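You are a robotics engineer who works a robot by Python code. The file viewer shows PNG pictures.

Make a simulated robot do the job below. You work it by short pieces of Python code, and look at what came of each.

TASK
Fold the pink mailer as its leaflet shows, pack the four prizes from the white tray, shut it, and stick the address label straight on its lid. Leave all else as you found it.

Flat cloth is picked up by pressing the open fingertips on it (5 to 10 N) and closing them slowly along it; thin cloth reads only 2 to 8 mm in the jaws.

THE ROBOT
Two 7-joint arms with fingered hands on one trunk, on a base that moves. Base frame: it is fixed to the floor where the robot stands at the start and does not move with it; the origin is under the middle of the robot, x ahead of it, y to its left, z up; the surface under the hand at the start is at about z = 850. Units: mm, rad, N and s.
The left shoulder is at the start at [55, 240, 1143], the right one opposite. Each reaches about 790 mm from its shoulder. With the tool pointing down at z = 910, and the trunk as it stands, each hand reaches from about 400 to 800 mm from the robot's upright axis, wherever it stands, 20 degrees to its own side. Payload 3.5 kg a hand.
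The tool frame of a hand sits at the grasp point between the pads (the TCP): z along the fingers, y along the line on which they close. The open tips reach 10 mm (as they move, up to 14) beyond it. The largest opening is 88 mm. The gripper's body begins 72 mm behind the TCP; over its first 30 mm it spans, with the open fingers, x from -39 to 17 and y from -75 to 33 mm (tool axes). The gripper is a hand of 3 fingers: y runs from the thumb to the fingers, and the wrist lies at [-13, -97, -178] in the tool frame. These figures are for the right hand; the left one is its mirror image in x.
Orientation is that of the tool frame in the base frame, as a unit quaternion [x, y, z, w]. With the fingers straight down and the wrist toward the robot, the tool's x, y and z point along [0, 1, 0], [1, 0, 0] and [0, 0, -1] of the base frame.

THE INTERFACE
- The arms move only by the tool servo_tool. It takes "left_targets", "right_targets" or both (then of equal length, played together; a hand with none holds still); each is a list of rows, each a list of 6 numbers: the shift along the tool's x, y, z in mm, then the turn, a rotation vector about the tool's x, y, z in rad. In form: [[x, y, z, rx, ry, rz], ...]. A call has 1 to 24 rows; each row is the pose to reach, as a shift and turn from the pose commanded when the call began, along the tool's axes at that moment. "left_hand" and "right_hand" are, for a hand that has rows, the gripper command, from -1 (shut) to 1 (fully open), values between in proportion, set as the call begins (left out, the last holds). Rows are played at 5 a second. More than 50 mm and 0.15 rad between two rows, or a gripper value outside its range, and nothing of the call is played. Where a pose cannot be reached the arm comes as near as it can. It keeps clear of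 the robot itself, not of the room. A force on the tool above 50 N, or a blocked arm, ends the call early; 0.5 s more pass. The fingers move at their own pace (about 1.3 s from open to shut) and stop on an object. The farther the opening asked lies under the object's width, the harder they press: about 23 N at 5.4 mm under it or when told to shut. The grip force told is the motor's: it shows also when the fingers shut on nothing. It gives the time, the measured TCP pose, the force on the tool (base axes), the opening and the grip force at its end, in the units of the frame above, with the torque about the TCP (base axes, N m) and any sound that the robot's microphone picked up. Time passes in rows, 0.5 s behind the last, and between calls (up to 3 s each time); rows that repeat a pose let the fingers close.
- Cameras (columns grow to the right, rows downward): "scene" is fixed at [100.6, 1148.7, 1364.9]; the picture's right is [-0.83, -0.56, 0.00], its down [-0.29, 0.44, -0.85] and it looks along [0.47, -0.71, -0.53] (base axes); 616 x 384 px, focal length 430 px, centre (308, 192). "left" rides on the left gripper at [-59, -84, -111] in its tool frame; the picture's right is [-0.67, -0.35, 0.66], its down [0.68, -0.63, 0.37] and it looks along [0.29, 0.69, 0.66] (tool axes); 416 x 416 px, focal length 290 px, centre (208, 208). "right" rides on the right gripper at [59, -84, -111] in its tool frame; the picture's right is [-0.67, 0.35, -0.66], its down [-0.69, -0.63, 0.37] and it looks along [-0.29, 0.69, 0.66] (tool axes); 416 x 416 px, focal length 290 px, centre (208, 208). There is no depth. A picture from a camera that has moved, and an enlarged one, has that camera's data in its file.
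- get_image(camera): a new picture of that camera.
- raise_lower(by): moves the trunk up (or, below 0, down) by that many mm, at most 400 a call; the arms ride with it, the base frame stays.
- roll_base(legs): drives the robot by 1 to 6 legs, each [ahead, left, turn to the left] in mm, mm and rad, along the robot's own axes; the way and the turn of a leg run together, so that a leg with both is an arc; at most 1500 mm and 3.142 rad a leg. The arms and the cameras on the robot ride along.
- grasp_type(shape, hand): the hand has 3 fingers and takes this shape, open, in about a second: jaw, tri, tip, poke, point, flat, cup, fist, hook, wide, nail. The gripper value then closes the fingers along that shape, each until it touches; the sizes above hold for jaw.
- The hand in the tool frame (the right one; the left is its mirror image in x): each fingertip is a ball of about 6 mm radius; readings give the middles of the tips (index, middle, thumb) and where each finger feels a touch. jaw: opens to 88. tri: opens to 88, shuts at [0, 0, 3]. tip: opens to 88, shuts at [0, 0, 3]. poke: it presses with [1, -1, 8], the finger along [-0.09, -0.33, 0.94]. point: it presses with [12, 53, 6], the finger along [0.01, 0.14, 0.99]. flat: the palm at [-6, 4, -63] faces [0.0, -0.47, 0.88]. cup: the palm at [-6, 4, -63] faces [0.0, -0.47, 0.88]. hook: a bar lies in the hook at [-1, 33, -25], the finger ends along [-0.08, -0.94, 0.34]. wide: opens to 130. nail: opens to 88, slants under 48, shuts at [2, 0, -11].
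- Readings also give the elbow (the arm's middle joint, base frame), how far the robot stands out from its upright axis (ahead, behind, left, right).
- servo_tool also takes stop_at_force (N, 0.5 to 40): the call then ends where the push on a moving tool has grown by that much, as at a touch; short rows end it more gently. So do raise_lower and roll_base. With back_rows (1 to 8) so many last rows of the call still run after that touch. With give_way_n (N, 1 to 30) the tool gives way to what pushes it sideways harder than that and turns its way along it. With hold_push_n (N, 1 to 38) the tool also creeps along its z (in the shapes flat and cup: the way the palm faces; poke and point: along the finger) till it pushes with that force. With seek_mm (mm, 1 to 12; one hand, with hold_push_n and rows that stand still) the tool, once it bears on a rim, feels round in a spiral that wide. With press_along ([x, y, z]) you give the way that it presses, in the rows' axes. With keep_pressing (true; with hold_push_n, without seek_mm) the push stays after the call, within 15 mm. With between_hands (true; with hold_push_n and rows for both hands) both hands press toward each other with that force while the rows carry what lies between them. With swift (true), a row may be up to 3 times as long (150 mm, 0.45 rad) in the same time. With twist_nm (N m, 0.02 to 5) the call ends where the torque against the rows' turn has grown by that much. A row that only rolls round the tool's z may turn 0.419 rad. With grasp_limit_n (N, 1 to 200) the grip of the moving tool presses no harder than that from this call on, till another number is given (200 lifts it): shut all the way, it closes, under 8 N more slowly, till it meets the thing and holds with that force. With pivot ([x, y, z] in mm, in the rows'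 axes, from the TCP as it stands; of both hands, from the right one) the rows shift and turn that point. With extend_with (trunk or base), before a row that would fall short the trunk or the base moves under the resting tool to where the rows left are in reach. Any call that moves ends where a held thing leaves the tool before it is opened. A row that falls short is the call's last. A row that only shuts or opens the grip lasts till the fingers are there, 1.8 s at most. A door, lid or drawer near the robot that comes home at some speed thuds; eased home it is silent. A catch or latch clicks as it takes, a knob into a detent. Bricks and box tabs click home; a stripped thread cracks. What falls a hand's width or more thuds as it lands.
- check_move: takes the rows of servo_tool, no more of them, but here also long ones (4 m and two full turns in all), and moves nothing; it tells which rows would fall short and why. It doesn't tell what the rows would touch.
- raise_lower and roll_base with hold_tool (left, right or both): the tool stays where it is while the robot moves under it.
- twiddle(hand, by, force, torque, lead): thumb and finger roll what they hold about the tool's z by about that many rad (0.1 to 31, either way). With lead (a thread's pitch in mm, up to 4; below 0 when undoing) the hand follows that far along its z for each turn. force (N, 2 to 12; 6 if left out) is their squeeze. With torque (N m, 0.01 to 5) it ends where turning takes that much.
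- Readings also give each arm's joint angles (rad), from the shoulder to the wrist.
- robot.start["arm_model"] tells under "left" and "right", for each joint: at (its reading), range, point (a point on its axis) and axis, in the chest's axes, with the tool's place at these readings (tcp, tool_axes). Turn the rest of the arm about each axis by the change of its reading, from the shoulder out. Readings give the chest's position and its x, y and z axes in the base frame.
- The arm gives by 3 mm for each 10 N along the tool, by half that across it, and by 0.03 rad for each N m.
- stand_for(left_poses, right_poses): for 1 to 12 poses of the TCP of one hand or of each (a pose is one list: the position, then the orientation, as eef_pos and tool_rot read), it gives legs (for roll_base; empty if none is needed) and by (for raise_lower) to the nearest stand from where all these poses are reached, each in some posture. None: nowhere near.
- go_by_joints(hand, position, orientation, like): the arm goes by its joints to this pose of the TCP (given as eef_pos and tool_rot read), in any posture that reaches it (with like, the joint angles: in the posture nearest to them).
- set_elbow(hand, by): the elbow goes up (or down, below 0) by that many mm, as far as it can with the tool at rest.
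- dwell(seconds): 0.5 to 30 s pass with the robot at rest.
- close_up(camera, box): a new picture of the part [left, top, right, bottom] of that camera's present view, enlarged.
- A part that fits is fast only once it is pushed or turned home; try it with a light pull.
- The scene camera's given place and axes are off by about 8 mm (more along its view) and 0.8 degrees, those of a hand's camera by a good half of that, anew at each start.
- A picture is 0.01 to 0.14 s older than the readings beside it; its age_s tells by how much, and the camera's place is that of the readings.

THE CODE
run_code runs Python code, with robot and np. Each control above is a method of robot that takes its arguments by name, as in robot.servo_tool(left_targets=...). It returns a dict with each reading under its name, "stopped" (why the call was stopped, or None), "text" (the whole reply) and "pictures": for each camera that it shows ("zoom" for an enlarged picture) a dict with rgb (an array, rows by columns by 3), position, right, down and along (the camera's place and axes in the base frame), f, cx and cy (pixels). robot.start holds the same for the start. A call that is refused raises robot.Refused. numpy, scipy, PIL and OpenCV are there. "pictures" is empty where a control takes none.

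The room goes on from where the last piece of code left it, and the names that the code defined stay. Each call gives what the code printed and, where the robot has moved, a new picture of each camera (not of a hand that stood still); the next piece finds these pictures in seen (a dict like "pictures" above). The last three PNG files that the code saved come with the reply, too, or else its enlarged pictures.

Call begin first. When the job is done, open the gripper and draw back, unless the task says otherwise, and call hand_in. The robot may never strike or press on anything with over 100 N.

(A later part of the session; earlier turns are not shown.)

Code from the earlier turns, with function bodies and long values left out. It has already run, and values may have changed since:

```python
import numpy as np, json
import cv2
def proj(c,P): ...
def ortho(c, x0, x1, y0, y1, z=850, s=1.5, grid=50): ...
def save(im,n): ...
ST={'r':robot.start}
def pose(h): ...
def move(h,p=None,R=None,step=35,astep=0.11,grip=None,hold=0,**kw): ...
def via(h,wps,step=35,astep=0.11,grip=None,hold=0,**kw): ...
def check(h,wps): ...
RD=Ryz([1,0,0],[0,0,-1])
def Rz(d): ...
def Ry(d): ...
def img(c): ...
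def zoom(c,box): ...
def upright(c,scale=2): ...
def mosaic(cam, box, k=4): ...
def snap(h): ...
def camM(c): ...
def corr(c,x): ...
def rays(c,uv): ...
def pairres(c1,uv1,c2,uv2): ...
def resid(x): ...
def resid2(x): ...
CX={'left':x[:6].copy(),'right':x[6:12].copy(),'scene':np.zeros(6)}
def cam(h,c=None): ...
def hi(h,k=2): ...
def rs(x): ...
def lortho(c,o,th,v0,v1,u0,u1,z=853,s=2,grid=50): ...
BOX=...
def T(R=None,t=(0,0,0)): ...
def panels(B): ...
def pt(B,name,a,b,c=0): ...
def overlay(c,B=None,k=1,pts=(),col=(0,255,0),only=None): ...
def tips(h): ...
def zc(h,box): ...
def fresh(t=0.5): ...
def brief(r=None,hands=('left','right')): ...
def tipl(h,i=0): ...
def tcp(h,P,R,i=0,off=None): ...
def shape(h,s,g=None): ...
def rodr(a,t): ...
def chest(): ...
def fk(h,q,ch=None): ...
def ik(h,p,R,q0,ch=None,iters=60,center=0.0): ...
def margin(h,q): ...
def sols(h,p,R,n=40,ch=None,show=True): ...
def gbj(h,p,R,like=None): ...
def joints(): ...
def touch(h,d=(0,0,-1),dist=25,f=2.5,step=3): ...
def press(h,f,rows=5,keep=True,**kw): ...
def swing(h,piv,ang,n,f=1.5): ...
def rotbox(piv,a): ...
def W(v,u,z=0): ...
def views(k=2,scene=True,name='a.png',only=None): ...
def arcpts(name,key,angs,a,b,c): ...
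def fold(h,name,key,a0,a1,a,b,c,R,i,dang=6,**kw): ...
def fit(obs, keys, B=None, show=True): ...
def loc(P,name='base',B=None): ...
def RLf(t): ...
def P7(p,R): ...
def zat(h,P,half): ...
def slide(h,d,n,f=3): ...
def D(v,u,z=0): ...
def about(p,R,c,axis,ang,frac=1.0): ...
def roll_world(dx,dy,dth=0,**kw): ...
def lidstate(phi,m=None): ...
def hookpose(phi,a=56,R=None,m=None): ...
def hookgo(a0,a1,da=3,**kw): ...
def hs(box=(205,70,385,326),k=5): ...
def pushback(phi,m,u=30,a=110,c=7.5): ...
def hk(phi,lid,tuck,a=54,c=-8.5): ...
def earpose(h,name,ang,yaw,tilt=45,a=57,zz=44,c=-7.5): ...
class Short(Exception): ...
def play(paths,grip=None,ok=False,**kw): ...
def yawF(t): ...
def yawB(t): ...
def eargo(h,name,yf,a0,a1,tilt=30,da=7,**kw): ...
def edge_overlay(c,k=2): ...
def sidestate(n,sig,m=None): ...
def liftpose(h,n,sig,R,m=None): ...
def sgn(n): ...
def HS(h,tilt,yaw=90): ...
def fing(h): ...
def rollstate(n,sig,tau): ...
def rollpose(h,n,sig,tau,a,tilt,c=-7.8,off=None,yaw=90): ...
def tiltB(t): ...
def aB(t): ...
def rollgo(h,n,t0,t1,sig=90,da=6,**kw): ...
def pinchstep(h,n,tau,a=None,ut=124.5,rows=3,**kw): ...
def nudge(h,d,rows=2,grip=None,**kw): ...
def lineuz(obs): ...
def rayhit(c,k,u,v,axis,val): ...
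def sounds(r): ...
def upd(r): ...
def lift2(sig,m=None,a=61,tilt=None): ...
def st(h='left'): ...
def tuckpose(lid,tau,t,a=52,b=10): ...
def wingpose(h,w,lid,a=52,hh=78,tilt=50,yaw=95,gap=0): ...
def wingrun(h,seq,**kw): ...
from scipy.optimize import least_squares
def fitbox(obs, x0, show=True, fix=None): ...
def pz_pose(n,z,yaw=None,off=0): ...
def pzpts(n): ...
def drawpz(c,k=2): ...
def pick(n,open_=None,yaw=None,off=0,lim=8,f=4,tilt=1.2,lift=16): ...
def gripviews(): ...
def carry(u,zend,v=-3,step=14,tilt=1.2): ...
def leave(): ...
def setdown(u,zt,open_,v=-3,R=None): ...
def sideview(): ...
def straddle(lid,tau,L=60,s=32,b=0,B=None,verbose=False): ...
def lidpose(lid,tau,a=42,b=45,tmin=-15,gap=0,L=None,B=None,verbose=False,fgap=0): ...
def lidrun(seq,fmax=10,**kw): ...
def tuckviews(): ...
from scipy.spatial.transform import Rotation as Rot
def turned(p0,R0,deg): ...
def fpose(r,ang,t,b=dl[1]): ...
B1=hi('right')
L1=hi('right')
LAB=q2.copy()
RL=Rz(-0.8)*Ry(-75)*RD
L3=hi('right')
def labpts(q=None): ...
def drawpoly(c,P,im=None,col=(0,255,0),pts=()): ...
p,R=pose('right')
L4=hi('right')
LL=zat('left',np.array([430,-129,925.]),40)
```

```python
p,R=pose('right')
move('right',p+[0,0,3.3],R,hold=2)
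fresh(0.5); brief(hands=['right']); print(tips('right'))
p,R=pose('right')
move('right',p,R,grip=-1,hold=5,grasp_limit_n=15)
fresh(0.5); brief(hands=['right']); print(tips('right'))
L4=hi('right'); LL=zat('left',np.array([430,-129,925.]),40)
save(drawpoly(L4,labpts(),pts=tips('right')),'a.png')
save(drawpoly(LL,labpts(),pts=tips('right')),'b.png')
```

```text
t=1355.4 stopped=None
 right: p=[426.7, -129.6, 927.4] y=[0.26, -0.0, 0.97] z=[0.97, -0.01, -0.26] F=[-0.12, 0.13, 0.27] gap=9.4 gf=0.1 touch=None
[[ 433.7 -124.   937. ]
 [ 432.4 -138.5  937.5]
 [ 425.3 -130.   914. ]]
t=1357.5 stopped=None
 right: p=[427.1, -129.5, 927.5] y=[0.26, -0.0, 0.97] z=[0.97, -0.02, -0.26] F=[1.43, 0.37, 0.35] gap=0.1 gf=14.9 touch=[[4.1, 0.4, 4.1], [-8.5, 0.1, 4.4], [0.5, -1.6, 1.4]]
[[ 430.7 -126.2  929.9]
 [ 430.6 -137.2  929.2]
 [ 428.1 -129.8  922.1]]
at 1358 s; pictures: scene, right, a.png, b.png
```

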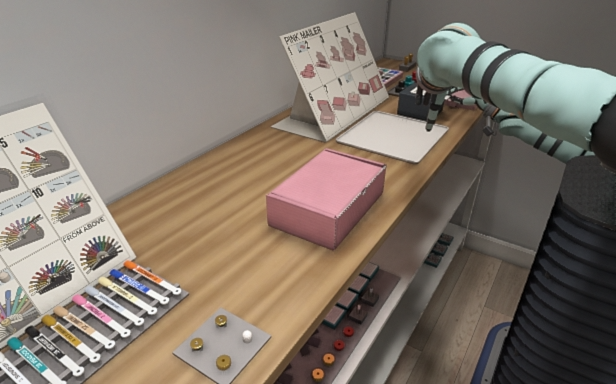

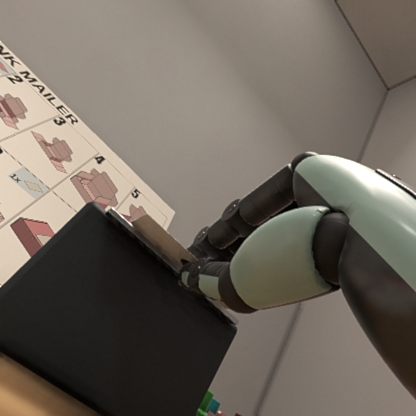

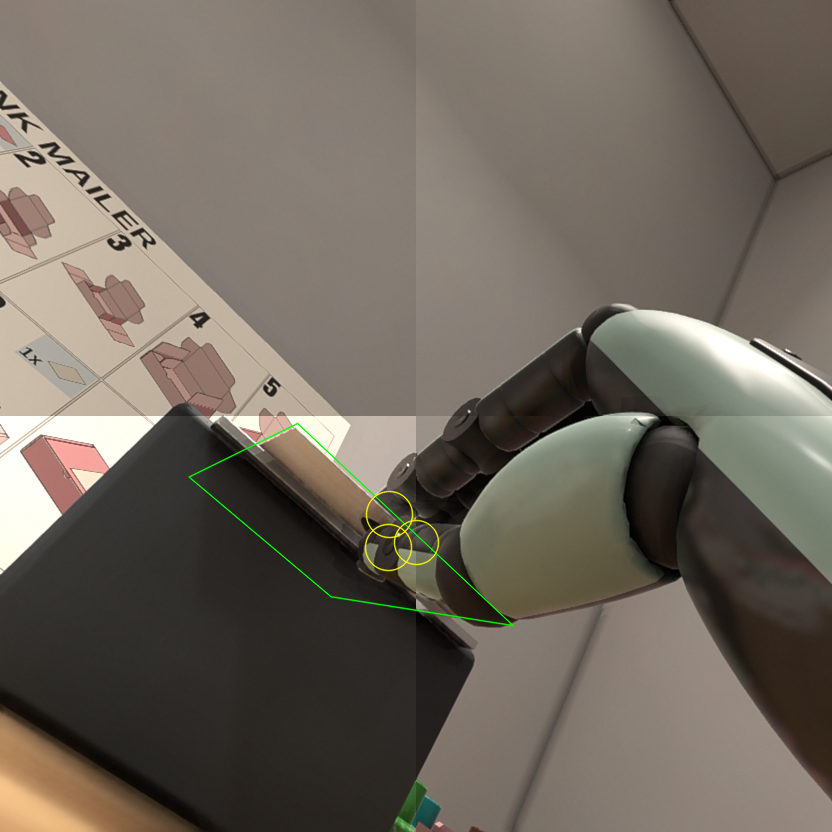

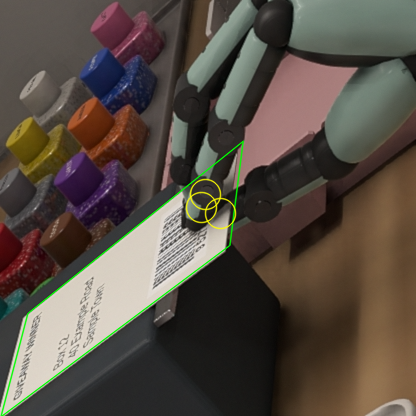

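```python
p,R=pose('right'); PG=(p.copy(),R)
for k in range(1,4):
    r=move('right',p+np.array([-3,0,1.5])*k,R,step=1.5,stop_at_force=7,ok=True)
    brief(hands=['right'])
    if r['stopped']: break
fresh(0.5); brief(hands=['right'])
L4=hi('right'); LL=zat('left',np.array([450,-129,925.]),50)
save(drawpoly(L4,labpts(),pts=tips('right')),'a.png')
save(drawpoly(LL,labpts(),pts=tips('right')),'b.png')
```

```text
t=1358.5 stopped=None
 right: p=[423.7, -129.1, 928.3] y=[0.26, -0.0, 0.97] z=[0.96, -0.02, -0.26] F=[-0.4, -0.5, -0.5] gap=0.1 gf=14.9 touch=[[3.7, 0.4, 3.8], [-7.1, -0.3, 4.5], [0.2, -2.4, 1.1]]
t=1359.4 stopped=None
 right: p=[421.1, -129.5, 930.8] y=[0.26, -0.0, 0.96] z=[0.96, -0.02, -0.26] F=[-0.3, 0.0, 1.0] gap=0.1 gf=15.0 touch=[[4.0, -0.3, 4.3], [-8.0, -0.2, 4.5], [0.1, -2.2, 0.7]]
t=1360.3 stopped=None
 right: p=[418.2, -129.5, 933.3] y=[0.26, -0.0, 0.97] z=[0.97, -0.01, -0.26] F=[0.2, -0.1, 0.9] gap=0.1 gf=14.9 touch=[[4.3, -0.1, 4.9], [-8.1, -0.6, 4.2], [0.2, -0.6, 1.3]]
t=1360.8 stopped=None
 right: p=[418.3, -129.3, 933.2] y=[0.25, -0.0, 0.97] z=[0.97, -0.01, -0.25] F=[-0.2, -0.35, 0.37] gap=0.1 gf=15.0 touch=[[3.6, 0.4, 4.8], [-8.7, -0.8, 3.8], [-0.5, -1.1, 1.1]]
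at 1361 s; pictures: scene, right, a.png, b.png
```

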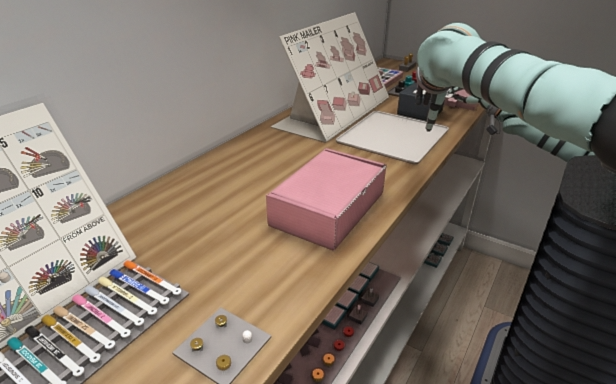

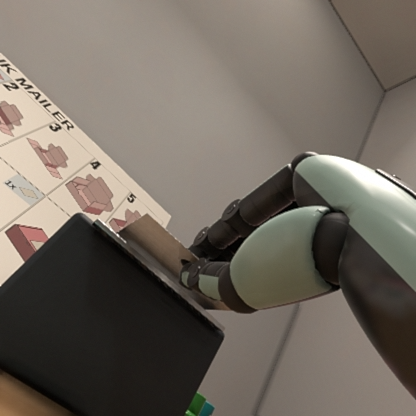

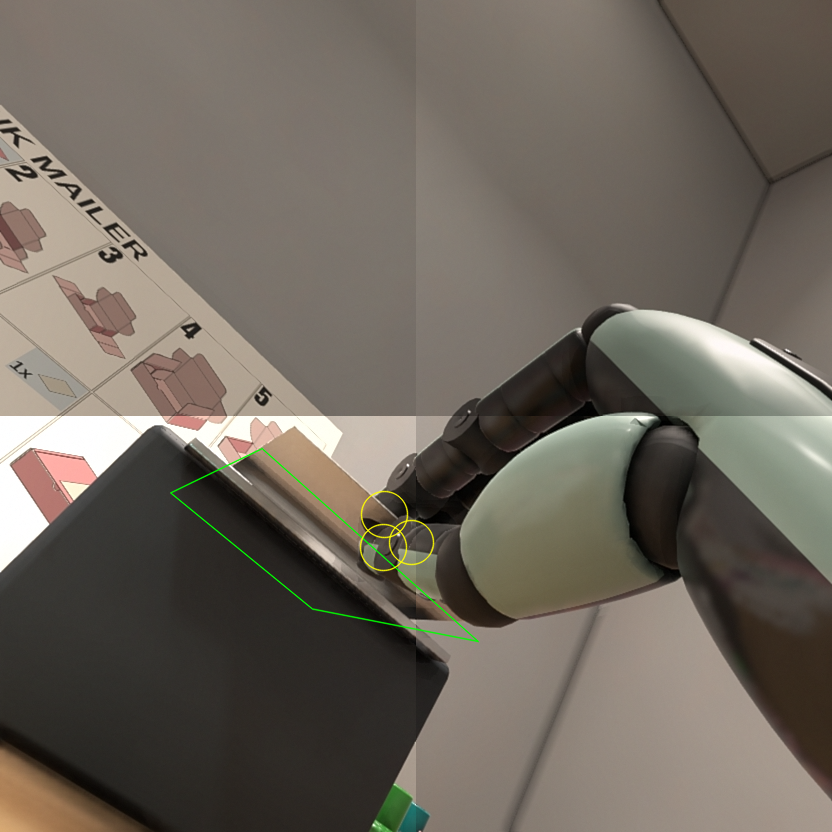

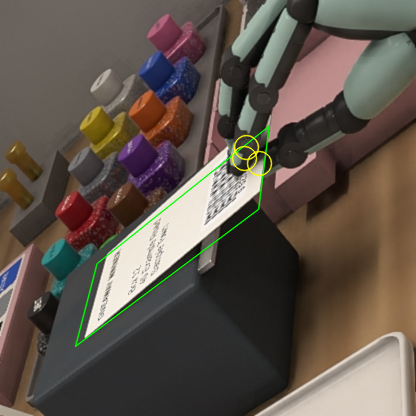

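```python
p,R=pose('right')
r=move('right',p+np.array([-5,0,25]),R,step=3,stop_at_force=6,ok=True)
brief(hands=['right'])
if not r['stopped']:
    r=move('right',p+np.array([-10,0,75]),R,step=6,stop_at_force=6,ok=True)
fresh(0.5); brief(hands=['right'])
L5=hi('right'); LL=zat('left',np.array([450,-129,975.]),70)
save(drawpoly(L5,labpts(),pts=tips('right')),'a.png')
save(drawpoly(LL,labpts(),pts=tips('right')),'b.png')
```

```text
t=1363.1 stopped=None
 right: p=[415.8, -129.3, 956.7] y=[0.26, -0.0, 0.97] z=[0.97, -0.01, -0.26] F=[0.7, 0.9, 0.6] gap=0.1 gf=15.0 touch=[[4.0, -0.7, 4.0], [-7.7, -0.5, 3.6], [0.5, -1.4, 2.7]]
t=1366.2 stopped=None
 right: p=[405.9, -129.4, 1010.4] y=[0.26, -0.0, 0.97] z=[0.97, -0.01, -0.26] F=[0.19, 0.22, -0.33] gap=0.1 gf=15.5 touch=[[4.0, -0.2, 3.5], [-8.3, -0.1, 3.3], [0.3, -0.9, 1.5]]
at 1366 s; pictures: scene, right, a.png, b.png
```

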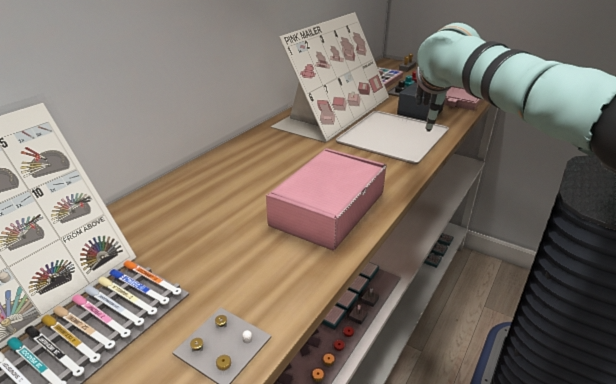

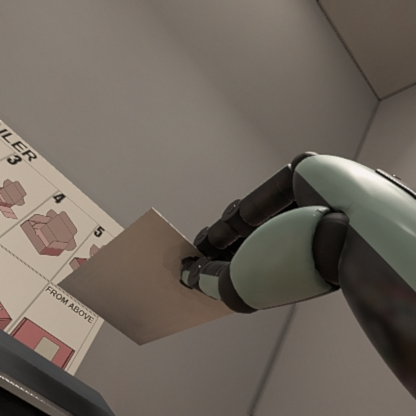

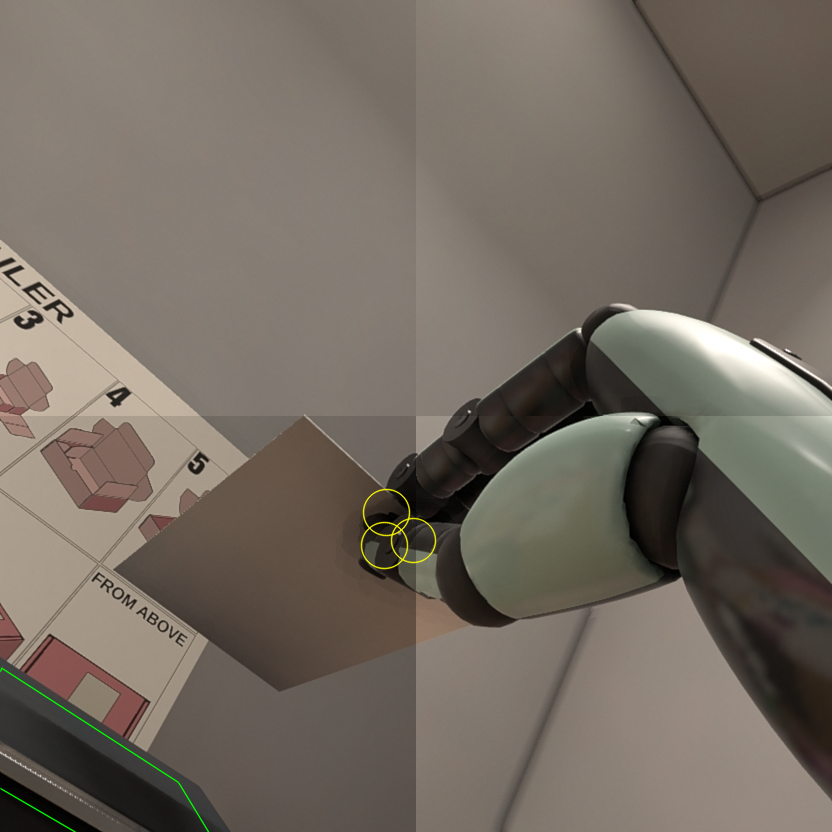

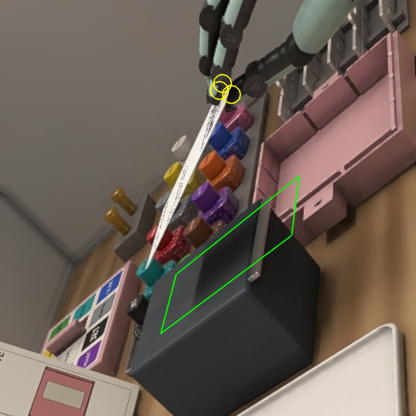

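```python
LW,LH=114.2,76.4
def labcorners(x):
    Rl=Rot.from_euler('ZYX',x[3:6],degrees=True)
    return x[:3]+Rl.apply([[a*LW/2,b*LH/2,0] for a,b in [(1,1),(1,-1),(-1,-1),(-1,1)]])
def fitlab(obs,x0,edges=(),prior=None):
    # obs: (cam, idx, px) idx 0 far-left,1 far-right,2 near-right,3 near-left ; edges: (cam,i,j,px)
    def res(x):
        C=labcorners(x); r=[]
        for c,i,px in obs:
            d=(C[i]-c['position'])@c['along']; r+=list((proj(c,C[i])-px)*d/c['f'])
        for c,i,j,px in edges:
            a,b=proj(c,C[i]),proj(c,C[j]); n=np.array([b[1]-a[1],a[0]-b[0]]); n/=np.linalg.norm(n)
            d=((C[i]+C[j])/2-c['position'])@c['along']; r.append(n@(np.array(px)-a)*d/c['f'])
        if prior is not None: r+=list(prior(x))
        return np.array(r)
    s=least_squares(res,x0); print(np.round(s.x,2),'res',np.round(s.fun,1)); return s.x
p,R=pose('right')
X=fitlab([(L5,3,(304,415)),(L5,0,(113,570)),(L5,1,(279,691))],np.array([450,-129,990,0,25,0.]),edges=[(L5,1,2,(465,627)),(L5,3,2,(385,487))])
print(labcorners(X))
Rl=Rot.from_euler('ZYX',X[3:6],degrees=True)
print('TCP in label',Rl.inv().apply(p-X[:3]),'tips',Rl.inv().apply(tips('right')-X[:3]))
save(drawpoly(L5,labcorners(X)),'a.png'); save(drawpoly(LL,labcorners(X)),'b.png')
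```

```text
[ 452.7 -131.2  991.1   -1.1   23.    -0.5] res [ 0.2 -0.  -0.2 -0.2  0.2  0.2 -0.2  0.3]
[[ 505.9  -94.   968.5]
 [ 504.7 -170.4  969.2]
 [ 399.6 -168.4 1013.8]
 [ 400.8  -92.  1013.1]]
TCP in label [-50.7   0.9  -0.6] tips [[-48.4   4.3   3. ]
 [-47.9  -6.7   2.4]
 [-47.6   0.7  -5.1]]
at 1366 s; pictures: a.png, b.png
```

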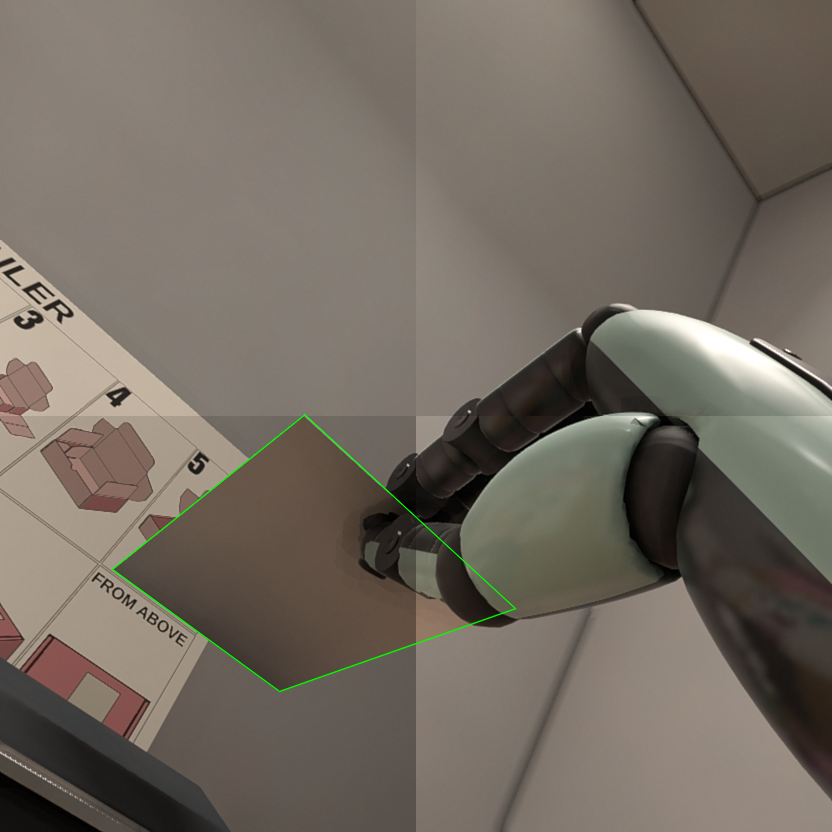

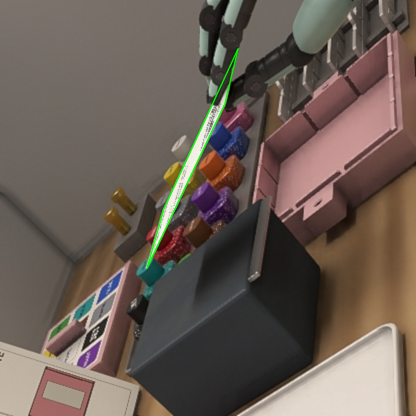

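```python
def sideview(c,y,x0,x1,z0,z1,s=5,grid=10):
    W_=int((x1-x0)*s);H_=int((z1-z0)*s)
    xx=x0+(np.arange(W_)+.5)/s; zz=z1-(np.arange(H_)+.5)/s
    Xg,Zg=np.meshgrid(xx,zz); P=np.stack([Xg,np.full_like(Xg,y),Zg],-1)
    uv=proj(c,P).astype(np.float32)
    im=np.ascontiguousarray(cv2.remap(c['rgb'],uv[...,0]-.5,uv[...,1]-.5,cv2.INTER_CUBIC))
    for x in range(int(np.ceil(x0/grid))*grid,int(x1)+1,grid):
        if x%20==0: cv2.putText(im,str(x),(int((x-x0)*s)+2,12),0,0.4,(255,255,0),1)
        for z in range(int(np.ceil(z0/grid))*grid,int(z1)+1,grid):
            cv2.drawMarker(im,(int((x-x0)*s),int((z1-z)*s)),(0,0,255),cv2.MARKER_CROSS,5,1)
    for z in range(int(np.ceil(z0/grid))*grid,int(z1)+1,grid): cv2.putText(im,str(z),(2,int((z1-z)*s)-2),0,0.4,(255,255,0),1)
    return im
LS=zat('left',np.array([385,-129,1000.]),40)
save(sideview(LS,-129,300,460,920,1060,s=6),'a.png')
print(pose('right')[0],tips('right'))
```

```text
[ 405.9 -129.4 1010.4] [[ 409.5 -126.  1012.8]
 [ 409.5 -137.  1012.1]
 [ 407.  -129.7 1005. ]]
at 1366 s; pictures: a.png
```

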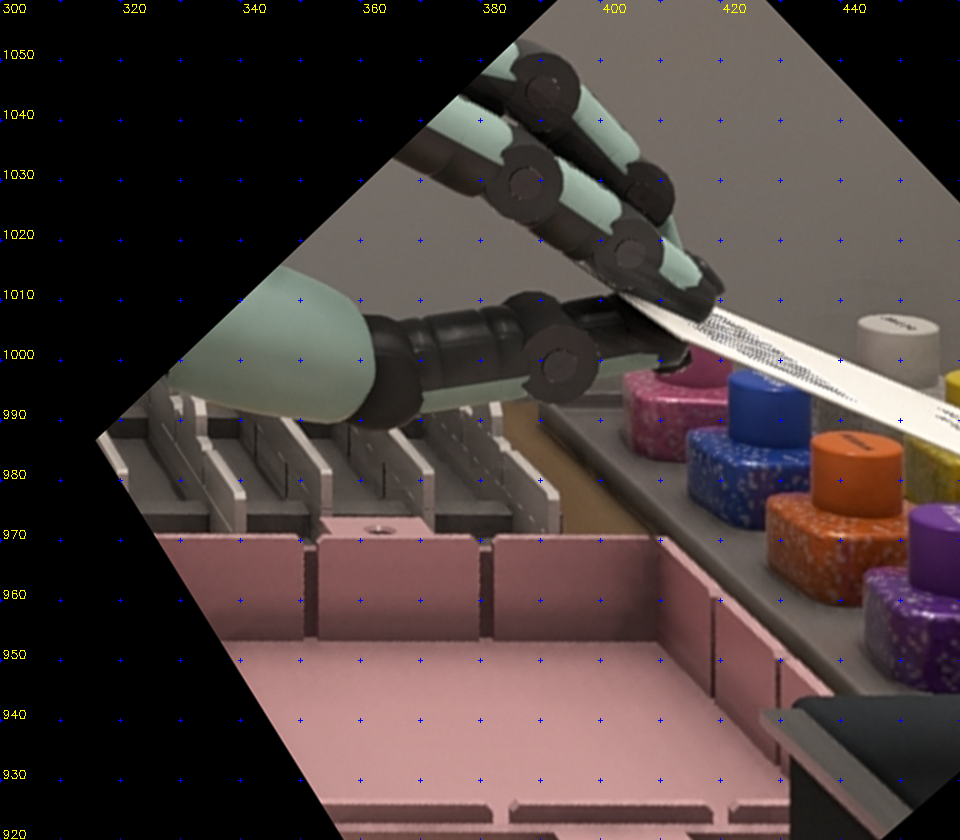

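```python
print(np.round(B1['position']),np.round(B1['along'],2)); print(BOX)
save(B1['rgb'],'a.png')
c0,C0=chest(); b0=np.array(ST['r']['robot x, y, heading'])
def chat(bx,by): return (c0+np.array([bx-b0[0],by-b0[1],0]),C0)
ch=chat(-75,560)
print('right'); sols('right',[418,476,946],Ry(-70)*RD,ch=ch)
for yaw,t in [(-70,15),(-90,15),(-60,0)]:
    print('left',yaw,t); sols('left',[510,476,930],Rz(yaw)*Ry(-t)*RD,ch=ch)
```

```text
[ 401.  457. 1203.] [ 0.6 -0.3 -0.8]
{'o': array([469.8, 498.1, 852. ]), 'th': np.float64(-0.3695614203649631), 'front': np.float64(87.09995270197851), 'back': np.float64(93.41859928930049), 'lid': 64.5, 'tuck': 109, 'wingL': np.float64(92.65020690568495), 'wingR': 93, 'eFL': np.float64(89.87738486637937), 'eFR': 90, 'eBL': np.float64(90.06413453766297), 'eBR': 90, 'sL': 90, 'sR': 90, 's2L': 90, 's2R': 90, 'iL': 90, 'iR': 90}
right
   [0.15, 0.17, -0.61, 2.03, -1.25, -0.79, 1.57] margin 0.49 elbow [  5.2 284.2 842.2]
   [0.54, 0.56, -1.04, 2.05, 1.48, 1.5, -2.05] margin 0.47 elbow [121.5 192.9 902.4]
   [-0.06, -0.24, -0.36, 2.01, 1.27, 0.23, -1.76] margin 0.16 elbow [-55.  398.1 852.7]
   [1.45, 0.61, -2.0, 2.05, 0.66, -2.86, -2.9] margin 0.01 elbow [ 283.6  243.9 1089.5]
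   [-0.12, -0.4, -0.28, 2.01, 0.24, 0.07, -0.74] margin 0.01 elbow [-64.9 439.3 869.1]
left -70 15
   [1.16, 0.25, -0.58, 1.19, 1.51, -1.24, -0.14] margin 0.65 elbow [ 261.9  793.  1009.4]
   [1.87, 0.49, -1.97, 1.21, -0.2, 0.35, 1.9] margin 0.60 elbow [ 296.7  796.7 1206.6]
   [1.67, 0.54, -1.6, 1.21, -1.08, 0.49, 2.43] margin 0.57 elbow [ 298.2  824.  1157.1]
   [1.31, 0.42, -0.94, 1.2, -1.92, 0.95, 2.48] margin 0.52 elbow [ 281.5  823.9 1058.7]
   [2.04, 0.38, -2.3, 1.2, -2.25, -0.43, -1.67] margin 0.26 elbow [ 288.1  756.5 1241. ]
left -90 15
   [1.6, 0.39, -1.43, 0.84, -0.95, 1.02, 1.66] margin 0.79 elbow [ 298.3  788.  1127.3]
   [1.41, 0.31, -0.94, 0.83, -1.58, 1.24, 1.75] margin 0.71 elbow [ 289.2  783.2 1079.1]
   [1.82, 0.36, -1.99, 0.84, -0.18, 0.93, 1.37] margin 0.58 elbow [ 298.5  764.6 1178. ]
   [1.29, 0.15, -0.44, 0.82, 1.84, -1.52, -0.59] margin 0.55 elbow [ 274.1  755.2 1040.8]
   [1.92, 0.29, -2.29, 0.83, -2.4, -0.97, -1.45] margin 0.28 elbow [ 294.1  741.6 1197.1]
left -60 0
   [1.53, 0.39, -1.18, 1.12, 1.72, -1.08, 0.25] margin 0.79 elbow [ 296.4  793.2 1112.9]
   [1.26, 0.15, -0.56, 1.11, 1.34, -1.52, 0.23] margin 0.55 elbow [ 270.3  755.6 1031.8]
   [2.07, 0.32, -2.21, 1.11, -0.44, 0.45, 2.46] margin 0.36 elbow [ 283.7  734.3 1244.9]
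   [1.43, 0.34, -0.99, 1.11, -2.21, 1.22, 2.73] margin 0.28 elbow [ 291.   787.8 1085.8]
   [2.03, 0.34, -2.13, 1.12, 2.76, -0.48, -0.32] margin 0.11 elbow [ 287.2  743.4 1237.7]
   [2.21, 0.16, -2.56, 1.11, -2.45, -0.49, -1.02] margin 0.00 elbow [ 264.   686.6 1265. ]
at 1366 s; pictures: a.png
```

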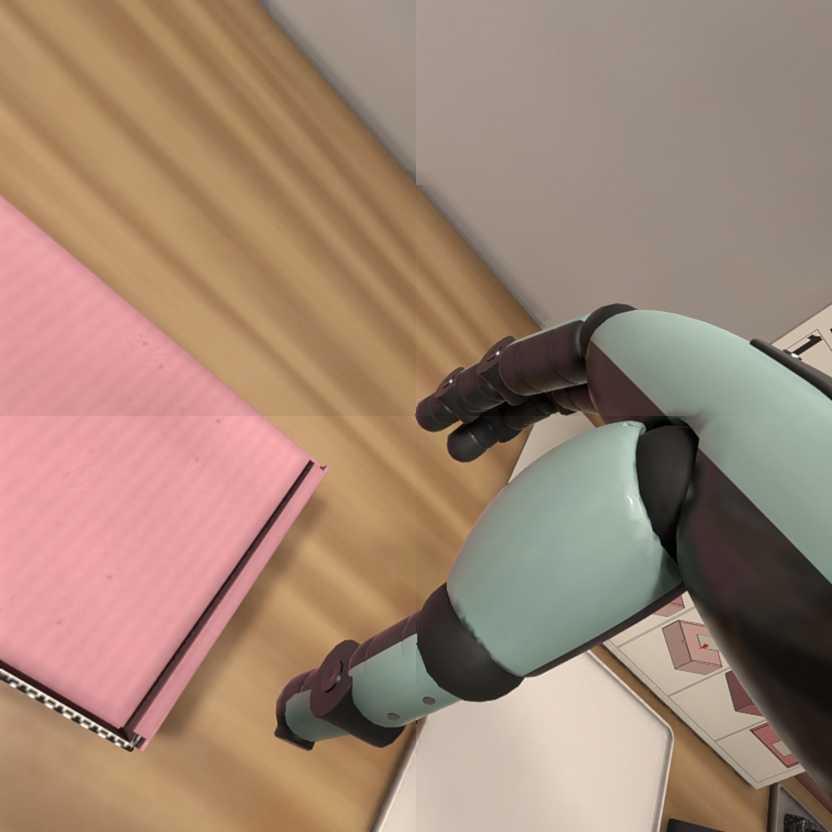

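```python
TL=lambda: (lambda p,R:(R.inv().apply(X[:3]-p),R.inv()*Rot.from_euler('ZYX',X[3:6],degrees=True)))(*pose('right'))
LABT=TL(); print(LABT)
p,R=pose('right'); move('right',p+[0,0,15],R,step=8)
print(check('left',[([420,230,1080],Rz(-75)*Ry(0)*RD)]))
move('left',[420,230,1080],Rz(-75)*RD,step=25)
joints(); print(ST['r']['text'][-900:])
```

```text
(array([-1.4, -6.6, 50.2]), Rotation.from_matrix(array([[-0. ,  1. ,  0. ],
                            [-0.1, -0. ,  1. ],
                            [ 1. ,  0. ,  0.1]])))
every row is in reach
left fingertips at the last pose, as now bent (base frame): [[425.0, 193.0, 1077.0], [438.0, 196.0, 1077.0], [409.0, 269.0, 1078.0]]
left [1.611, 0.991, -1.059, 1.562, -1.623, 1.401, 2.344] elbow [216.0, 533.3, 1196.2]
right [0.08, 0.279, 0.024, 2.217, -0.48, -0.293, 0.86] elbow [-49.1, -184.7, 847.5]
1.6]]
left_joint angles: [1.611, 0.991, -1.059, 1.562, -1.623, 1.401, 2.344]
left_elbow: [216.0, 533.3, 1196.2]
right_eef_pos: [407.4, -131.2, 1026.3]
right_tool_rot: [0.563, 0.558, 0.429, 0.433]
right_contact_force: [0.4, -0.2, 0.5]
right_moment: [0.01, 0.04, 0.01]
right_finger_gap: 0.1
right_grip_force: 15.1
right_shape: jaw
right_fingertips: [[3.4, 3.2, 2.8], [-7.6, 2.6, 3.1], [-0.3, -4.9, 2.4]]
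right_touch: [[4.2, 0.1, 2.6], [-8.0, -1.0, 3.3], [-0.4, -2.0, 1.9]]
right_joint angles: [0.08, 0.279, 0.024, 2.217, -0.48, -0.293, 0.86]
right_elbow: [-49.1, -184.7, 847.5]
left joints allow a turn about the tool's z of: [1.396, -0.349]
trunk travel left (down, up): [-224.0, 231.0]
robot x, y, heading: [-113.0, 142.0, 0.009]
stands out: [580.0, 258.0, 461.0, 383.0]
chest position: [-97.9, 140.2, 1145.8]
chest axes: [[0.9896, 0.0041, -0.1439], [-0.0042, 1.0, -0.0001], [0.1439, 0.0006, 0.9896]]
at 1370 s; pictures: scene, right, left
```

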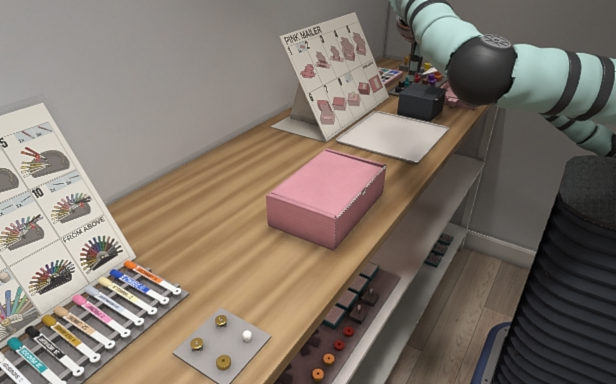

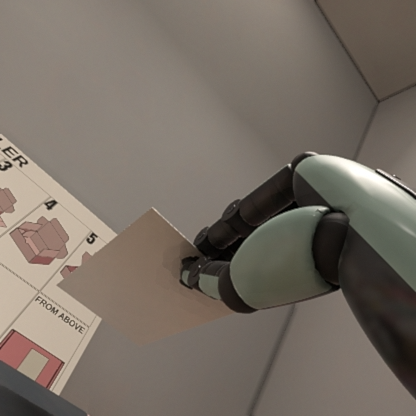

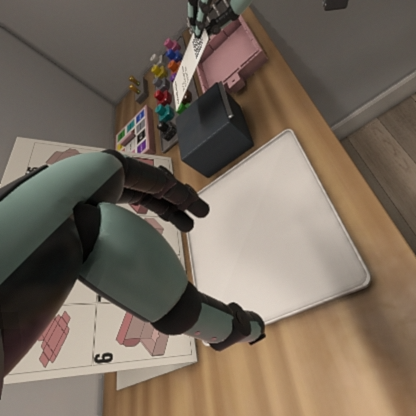

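```python
roll_world(30,405)
fresh(0.5); brief(); joints()
def labnow():
    p,R=pose('right'); return np.concatenate([p+R.apply(LABT[0]),(R*LABT[1]).as_euler('ZYX',degrees=True)])
L6=hi('right'); K1=hi('left')
save(np.hstack([drawpoly(K1,labcorners(labnow())),drawpoly(L6,labcorners(labnow()))]),'a.png')
```

```text
roll None [-78.2, 535.6, -0.004]
t=1373.7 stopped=None
 left: p=[454.2, 619.3, 1080.9] y=[0.25, -0.97, -0.0] z=[-0.0, -0.0, -1.0] F=[0.22, -0.1, -0.16] gap=63.5 gf=0.1 touch=None
 right: p=[438.5, 258.1, 1025.8] y=[0.26, -0.0, 0.97] z=[0.97, -0.02, -0.26] F=[-0.01, 0.2, 0.21] gap=0.1 gf=15.4 touch=[[3.8, 0.0, 3.2], [-8.4, 0.6, 3.6], [-0.1, -0.4, 2.8]]
left [1.611, 0.991, -1.059, 1.562, -1.623, 1.401, 2.344] elbow [252.7, 922.4, 1199.9]
right [0.08, 0.279, 0.024, 2.217, -0.48, -0.293, 0.86] elbow [-13.2, 209.7, 849.3]
at 1374 s; pictures: scene, right, left, a.png
```

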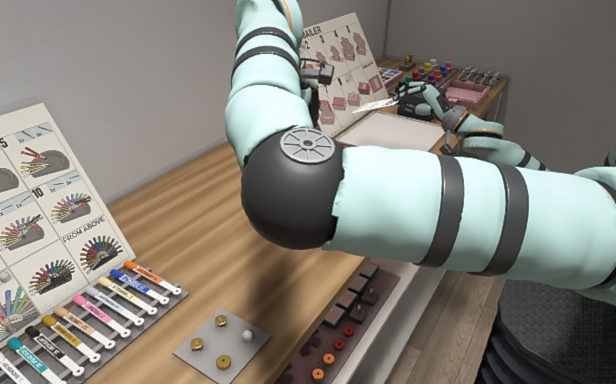

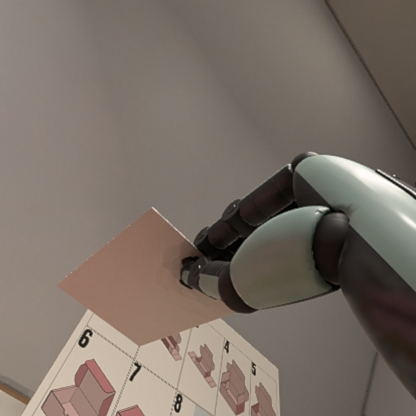

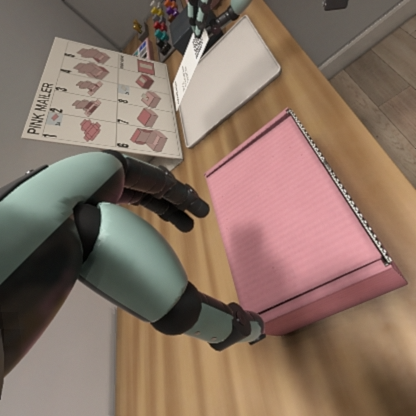

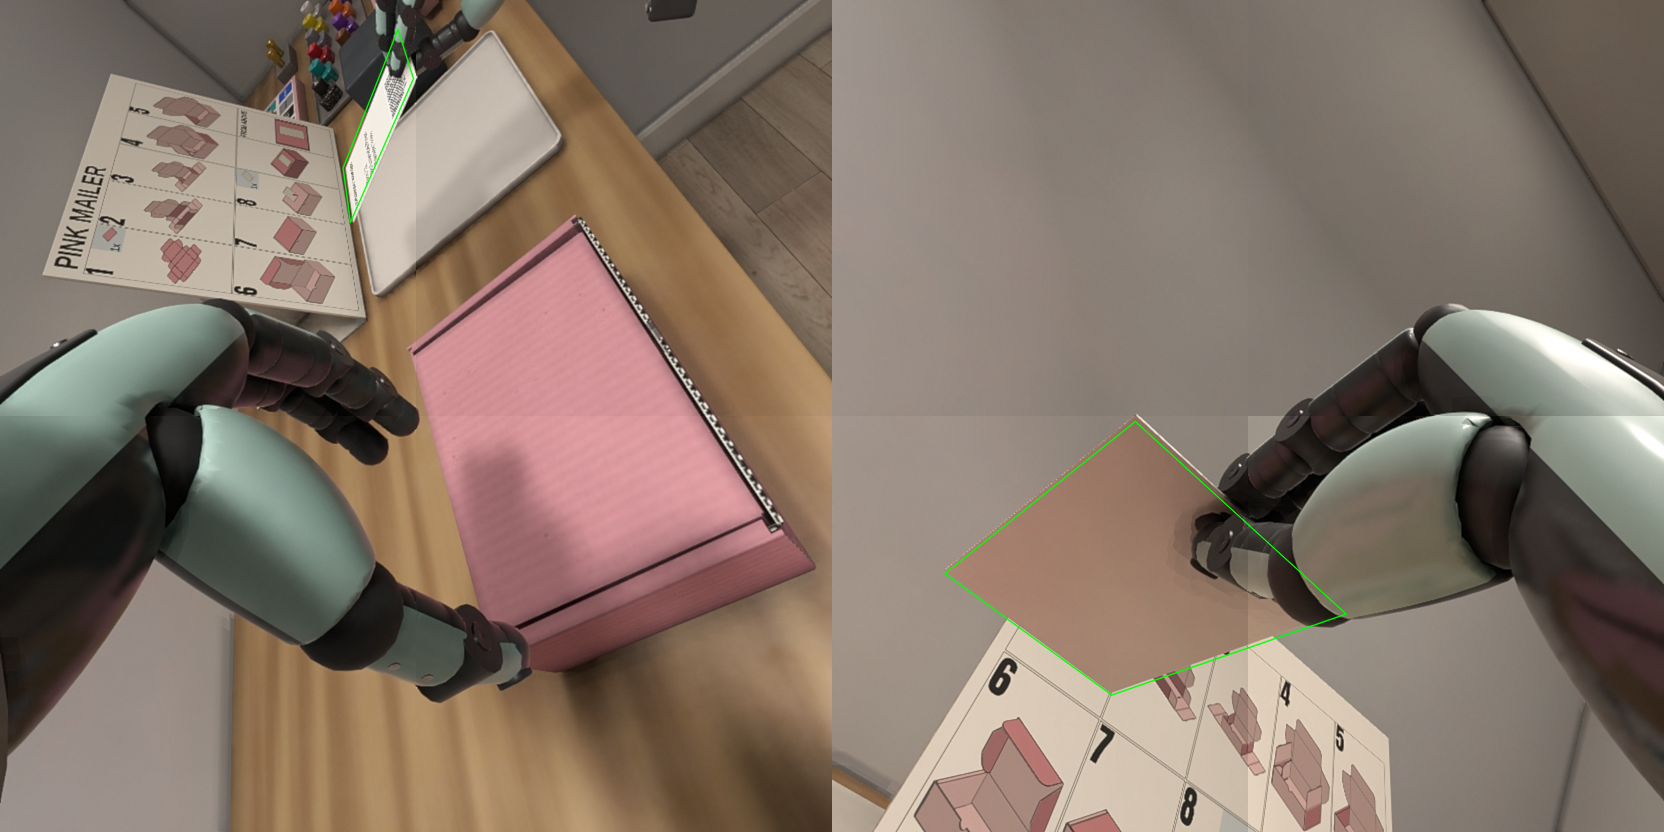

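```python
K1b=corr(mosaic('left',[190,90,416,350],4),CX['left'])
save(ortho(K1b,380,570,360,640,z=924,s=5),'a.png')
save(ortho(B1,380,570,360,640,z=924,s=5),'b.png')
# leaflet from-above cell rectified
src=np.float32([[326,195],[404,282],[355,327],[276,247]])
dst=np.float32([[100,100],[100+229*3,100],[100+229*3,100+150*3],[100,100+150*3]])
save(cv2.warpPerspective(L1['rgb'],cv2.getPerspectiveTransform(src,dst),(900,650),flags=cv2.INTER_CUBIC),'c.png')
```

```text
at 1374 s; pictures: a.png, b.png, c.png
```

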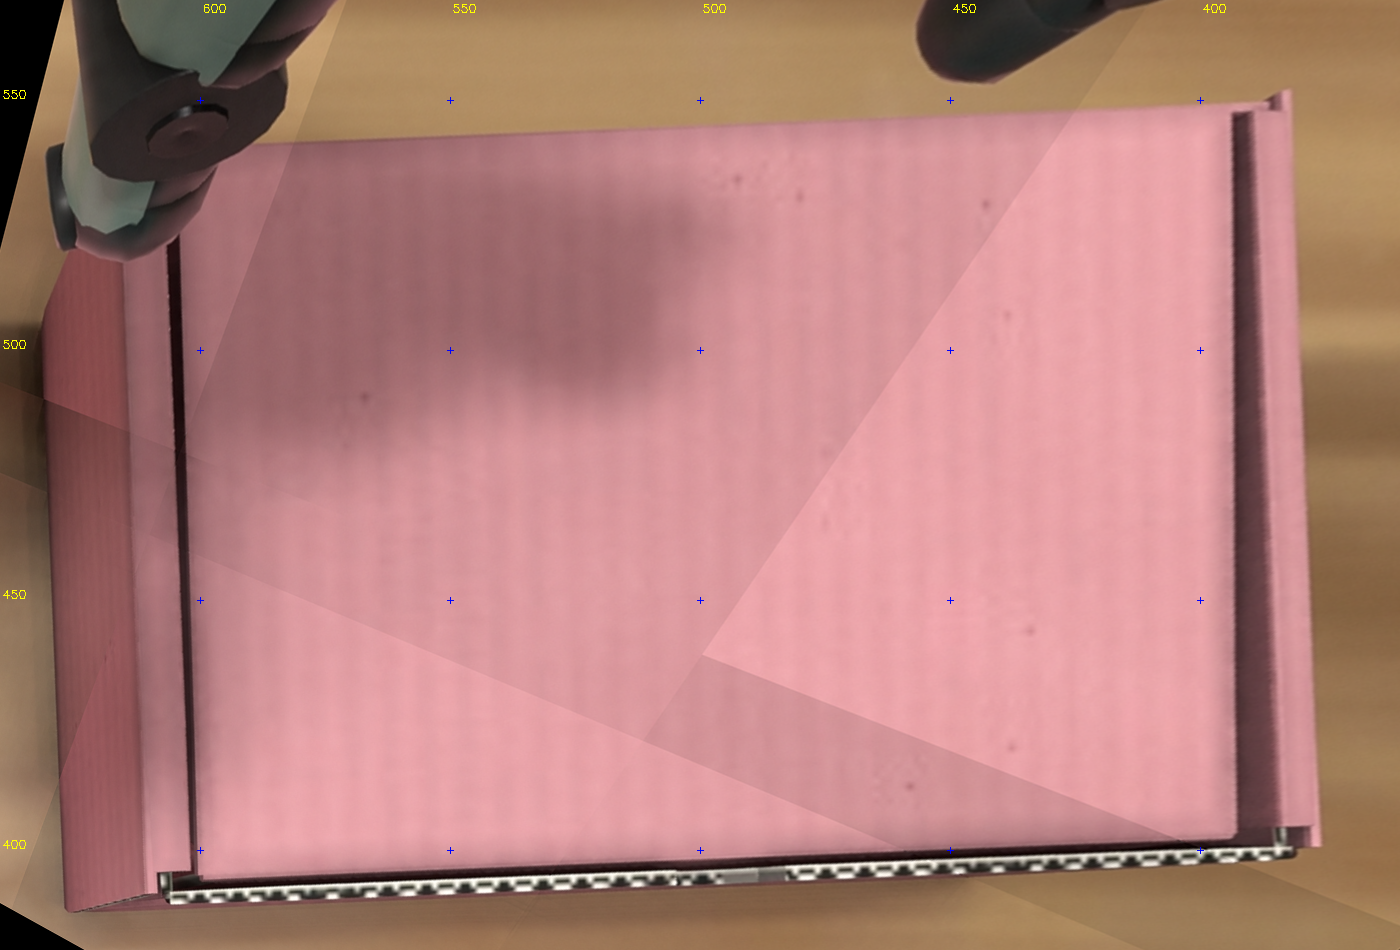

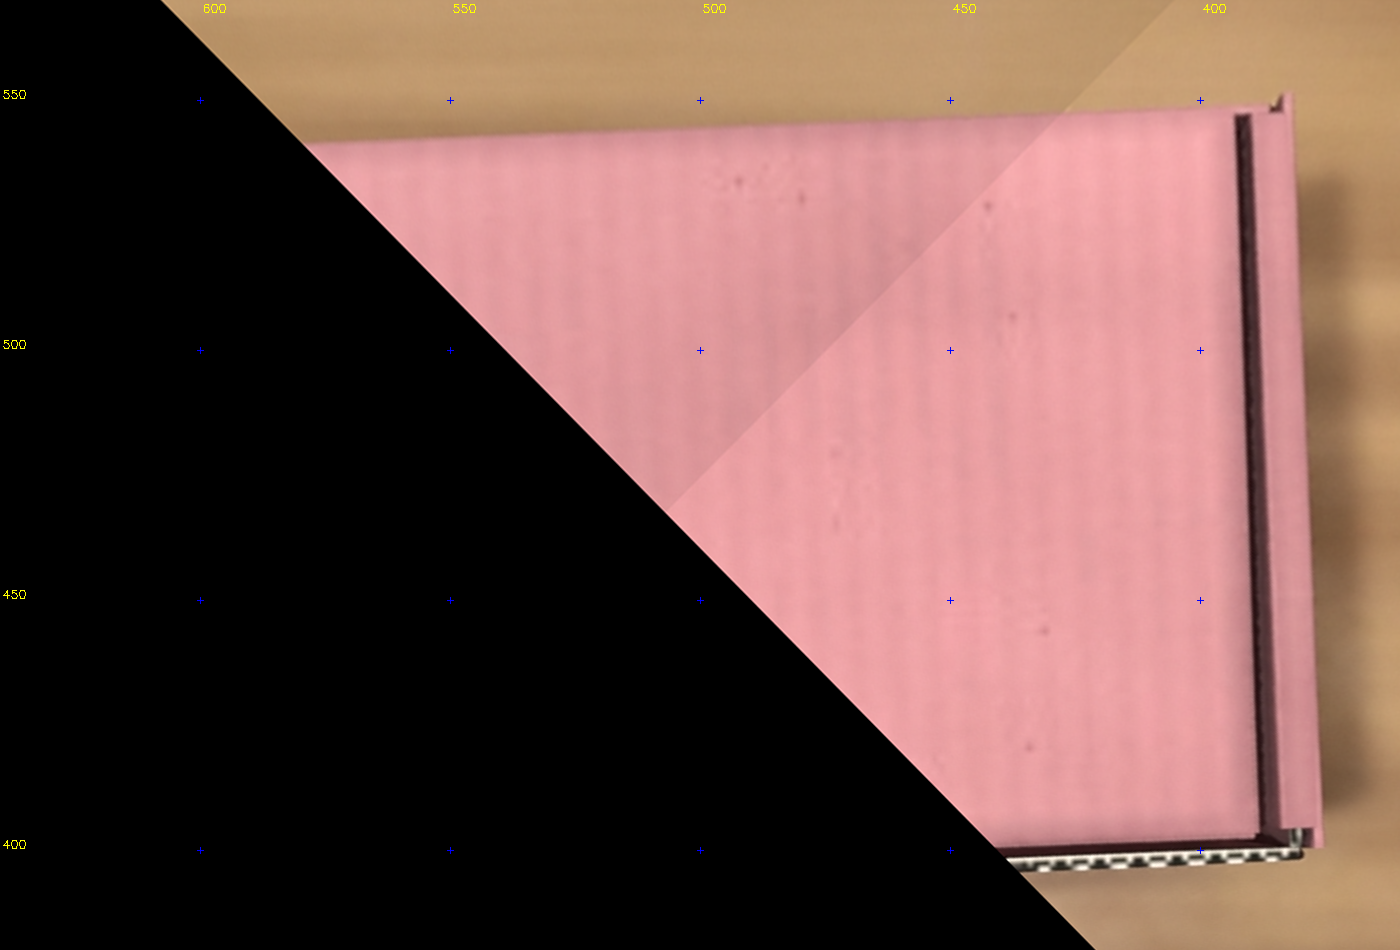

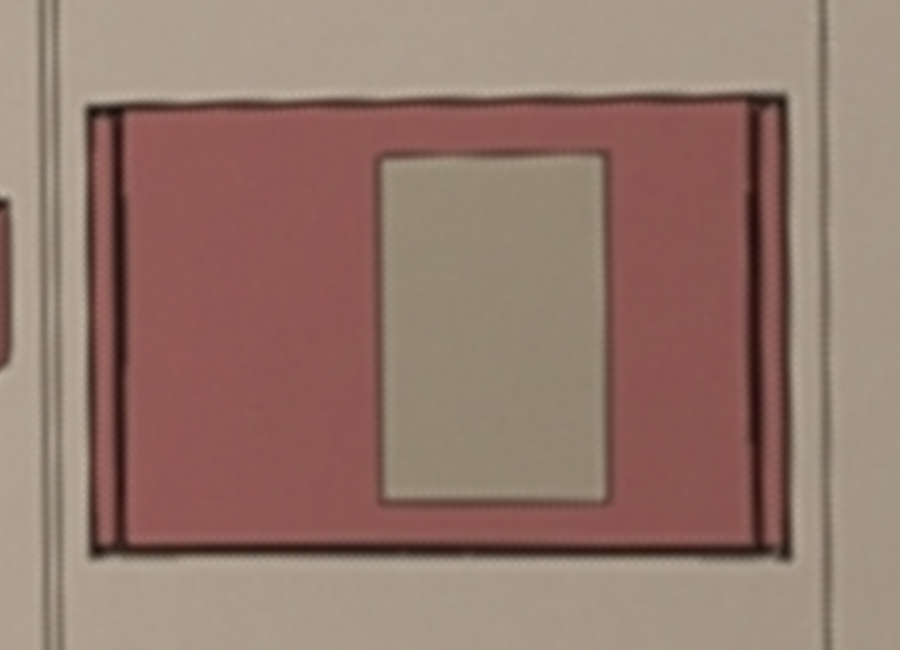

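```python
TH=2.35; LC=np.array([471.7,496.2,0])
def LP(v,u,z=0): return LC+Rz(TH).apply([v,u,0])+[0,0,z]
shape('left','poke',None) if False else None
r=upd(robot.grasp_type(shape='poke',hand='left'))
fresh(); print(r['left_fingertips'])
RP=Rz(-75)*RD
move('left',LP(45,40,960),RP,step=20)
fresh(); print(tips('left'))
touch('left',dist=35,f=3,step=2)
fresh(0.5); brief(hands=['left']); print(tips('left'))
```

```text
(h, s, g=None)
[[-1.5, 4.9, 4.2], [8.6, -3.0, -35.3], [-9.7, 1.4, -30.0]]
[[ 515.1  537.2  957.7]
 [ 524.   543.1 1000.4]
 [ 512.   538.9  995.1]]
  touch left [514.3 536.6 930.8] [0.1, 0.0, 0.7] [[-4.0, 3.1, 9.5], None, None]
t=1383.2 stopped=None
 left: p=[516.2, 537.3, 934.6] y=[0.25, -0.97, -0.0] z=[-0.0, -0.0, -1.0] F=[0.41, -0.55, 1.43] gap=0.1 gf=0.2 touch=[[-3.8, 2.9, 9.3], None, None]
[[514.1 536.6 930.7]
 [523.2 542.1 974.1]
 [511.2 537.8 968.8]]
at 1383 s; pictures: scene, left
```

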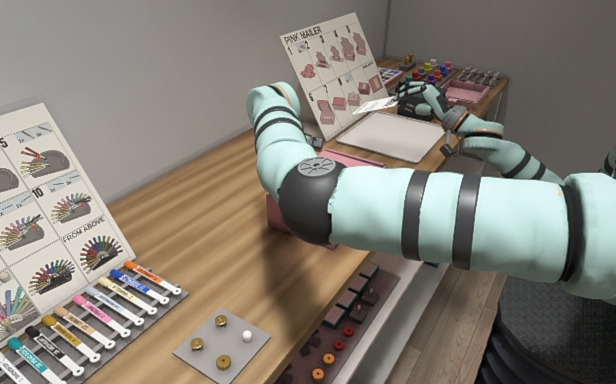

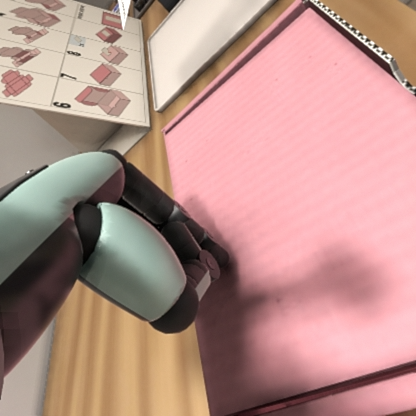

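```python
move('left',LP(45,40,975),RP,step=10)
move('left',LP(20,125,1045),RP,step=25)
def tool_for(farc,phi,yaw=None,roll=0):
    Rl=Rot.from_euler('ZYX',[TH if yaw is None else yaw,phi,roll],degrees=True)
    c=np.asarray(farc,float)-Rl.apply([LW/2,0,0])
    R=Rl*LABT[1].inv(); return c-R.apply(LABT[0]),R
FARC=LP(-1.5+LW/2,-18.7,925.8)
pA,RA=tool_for(FARC+[0,0,50],20); pB,RB=tool_for(FARC+[0,0,20],17); pC,RC=tool_for(FARC,15)
print(pA,pB,pC); print(check('right',[(pA,RA),(pB,RB),(pC,RC),(pC+[-50,0,0],RC)]))
```

```text
[ 426.6  476.5 1012.1] [424.9 476.5 976.8] [423.8 476.4 953.1]
every row is in reach
right fingertips at the last pose, as now bent (base frame): [[377.0, 487.0, 954.0], [378.0, 468.0, 957.0], [376.0, 477.0, 948.0]]
at 1386 s; pictures: scene, left
```

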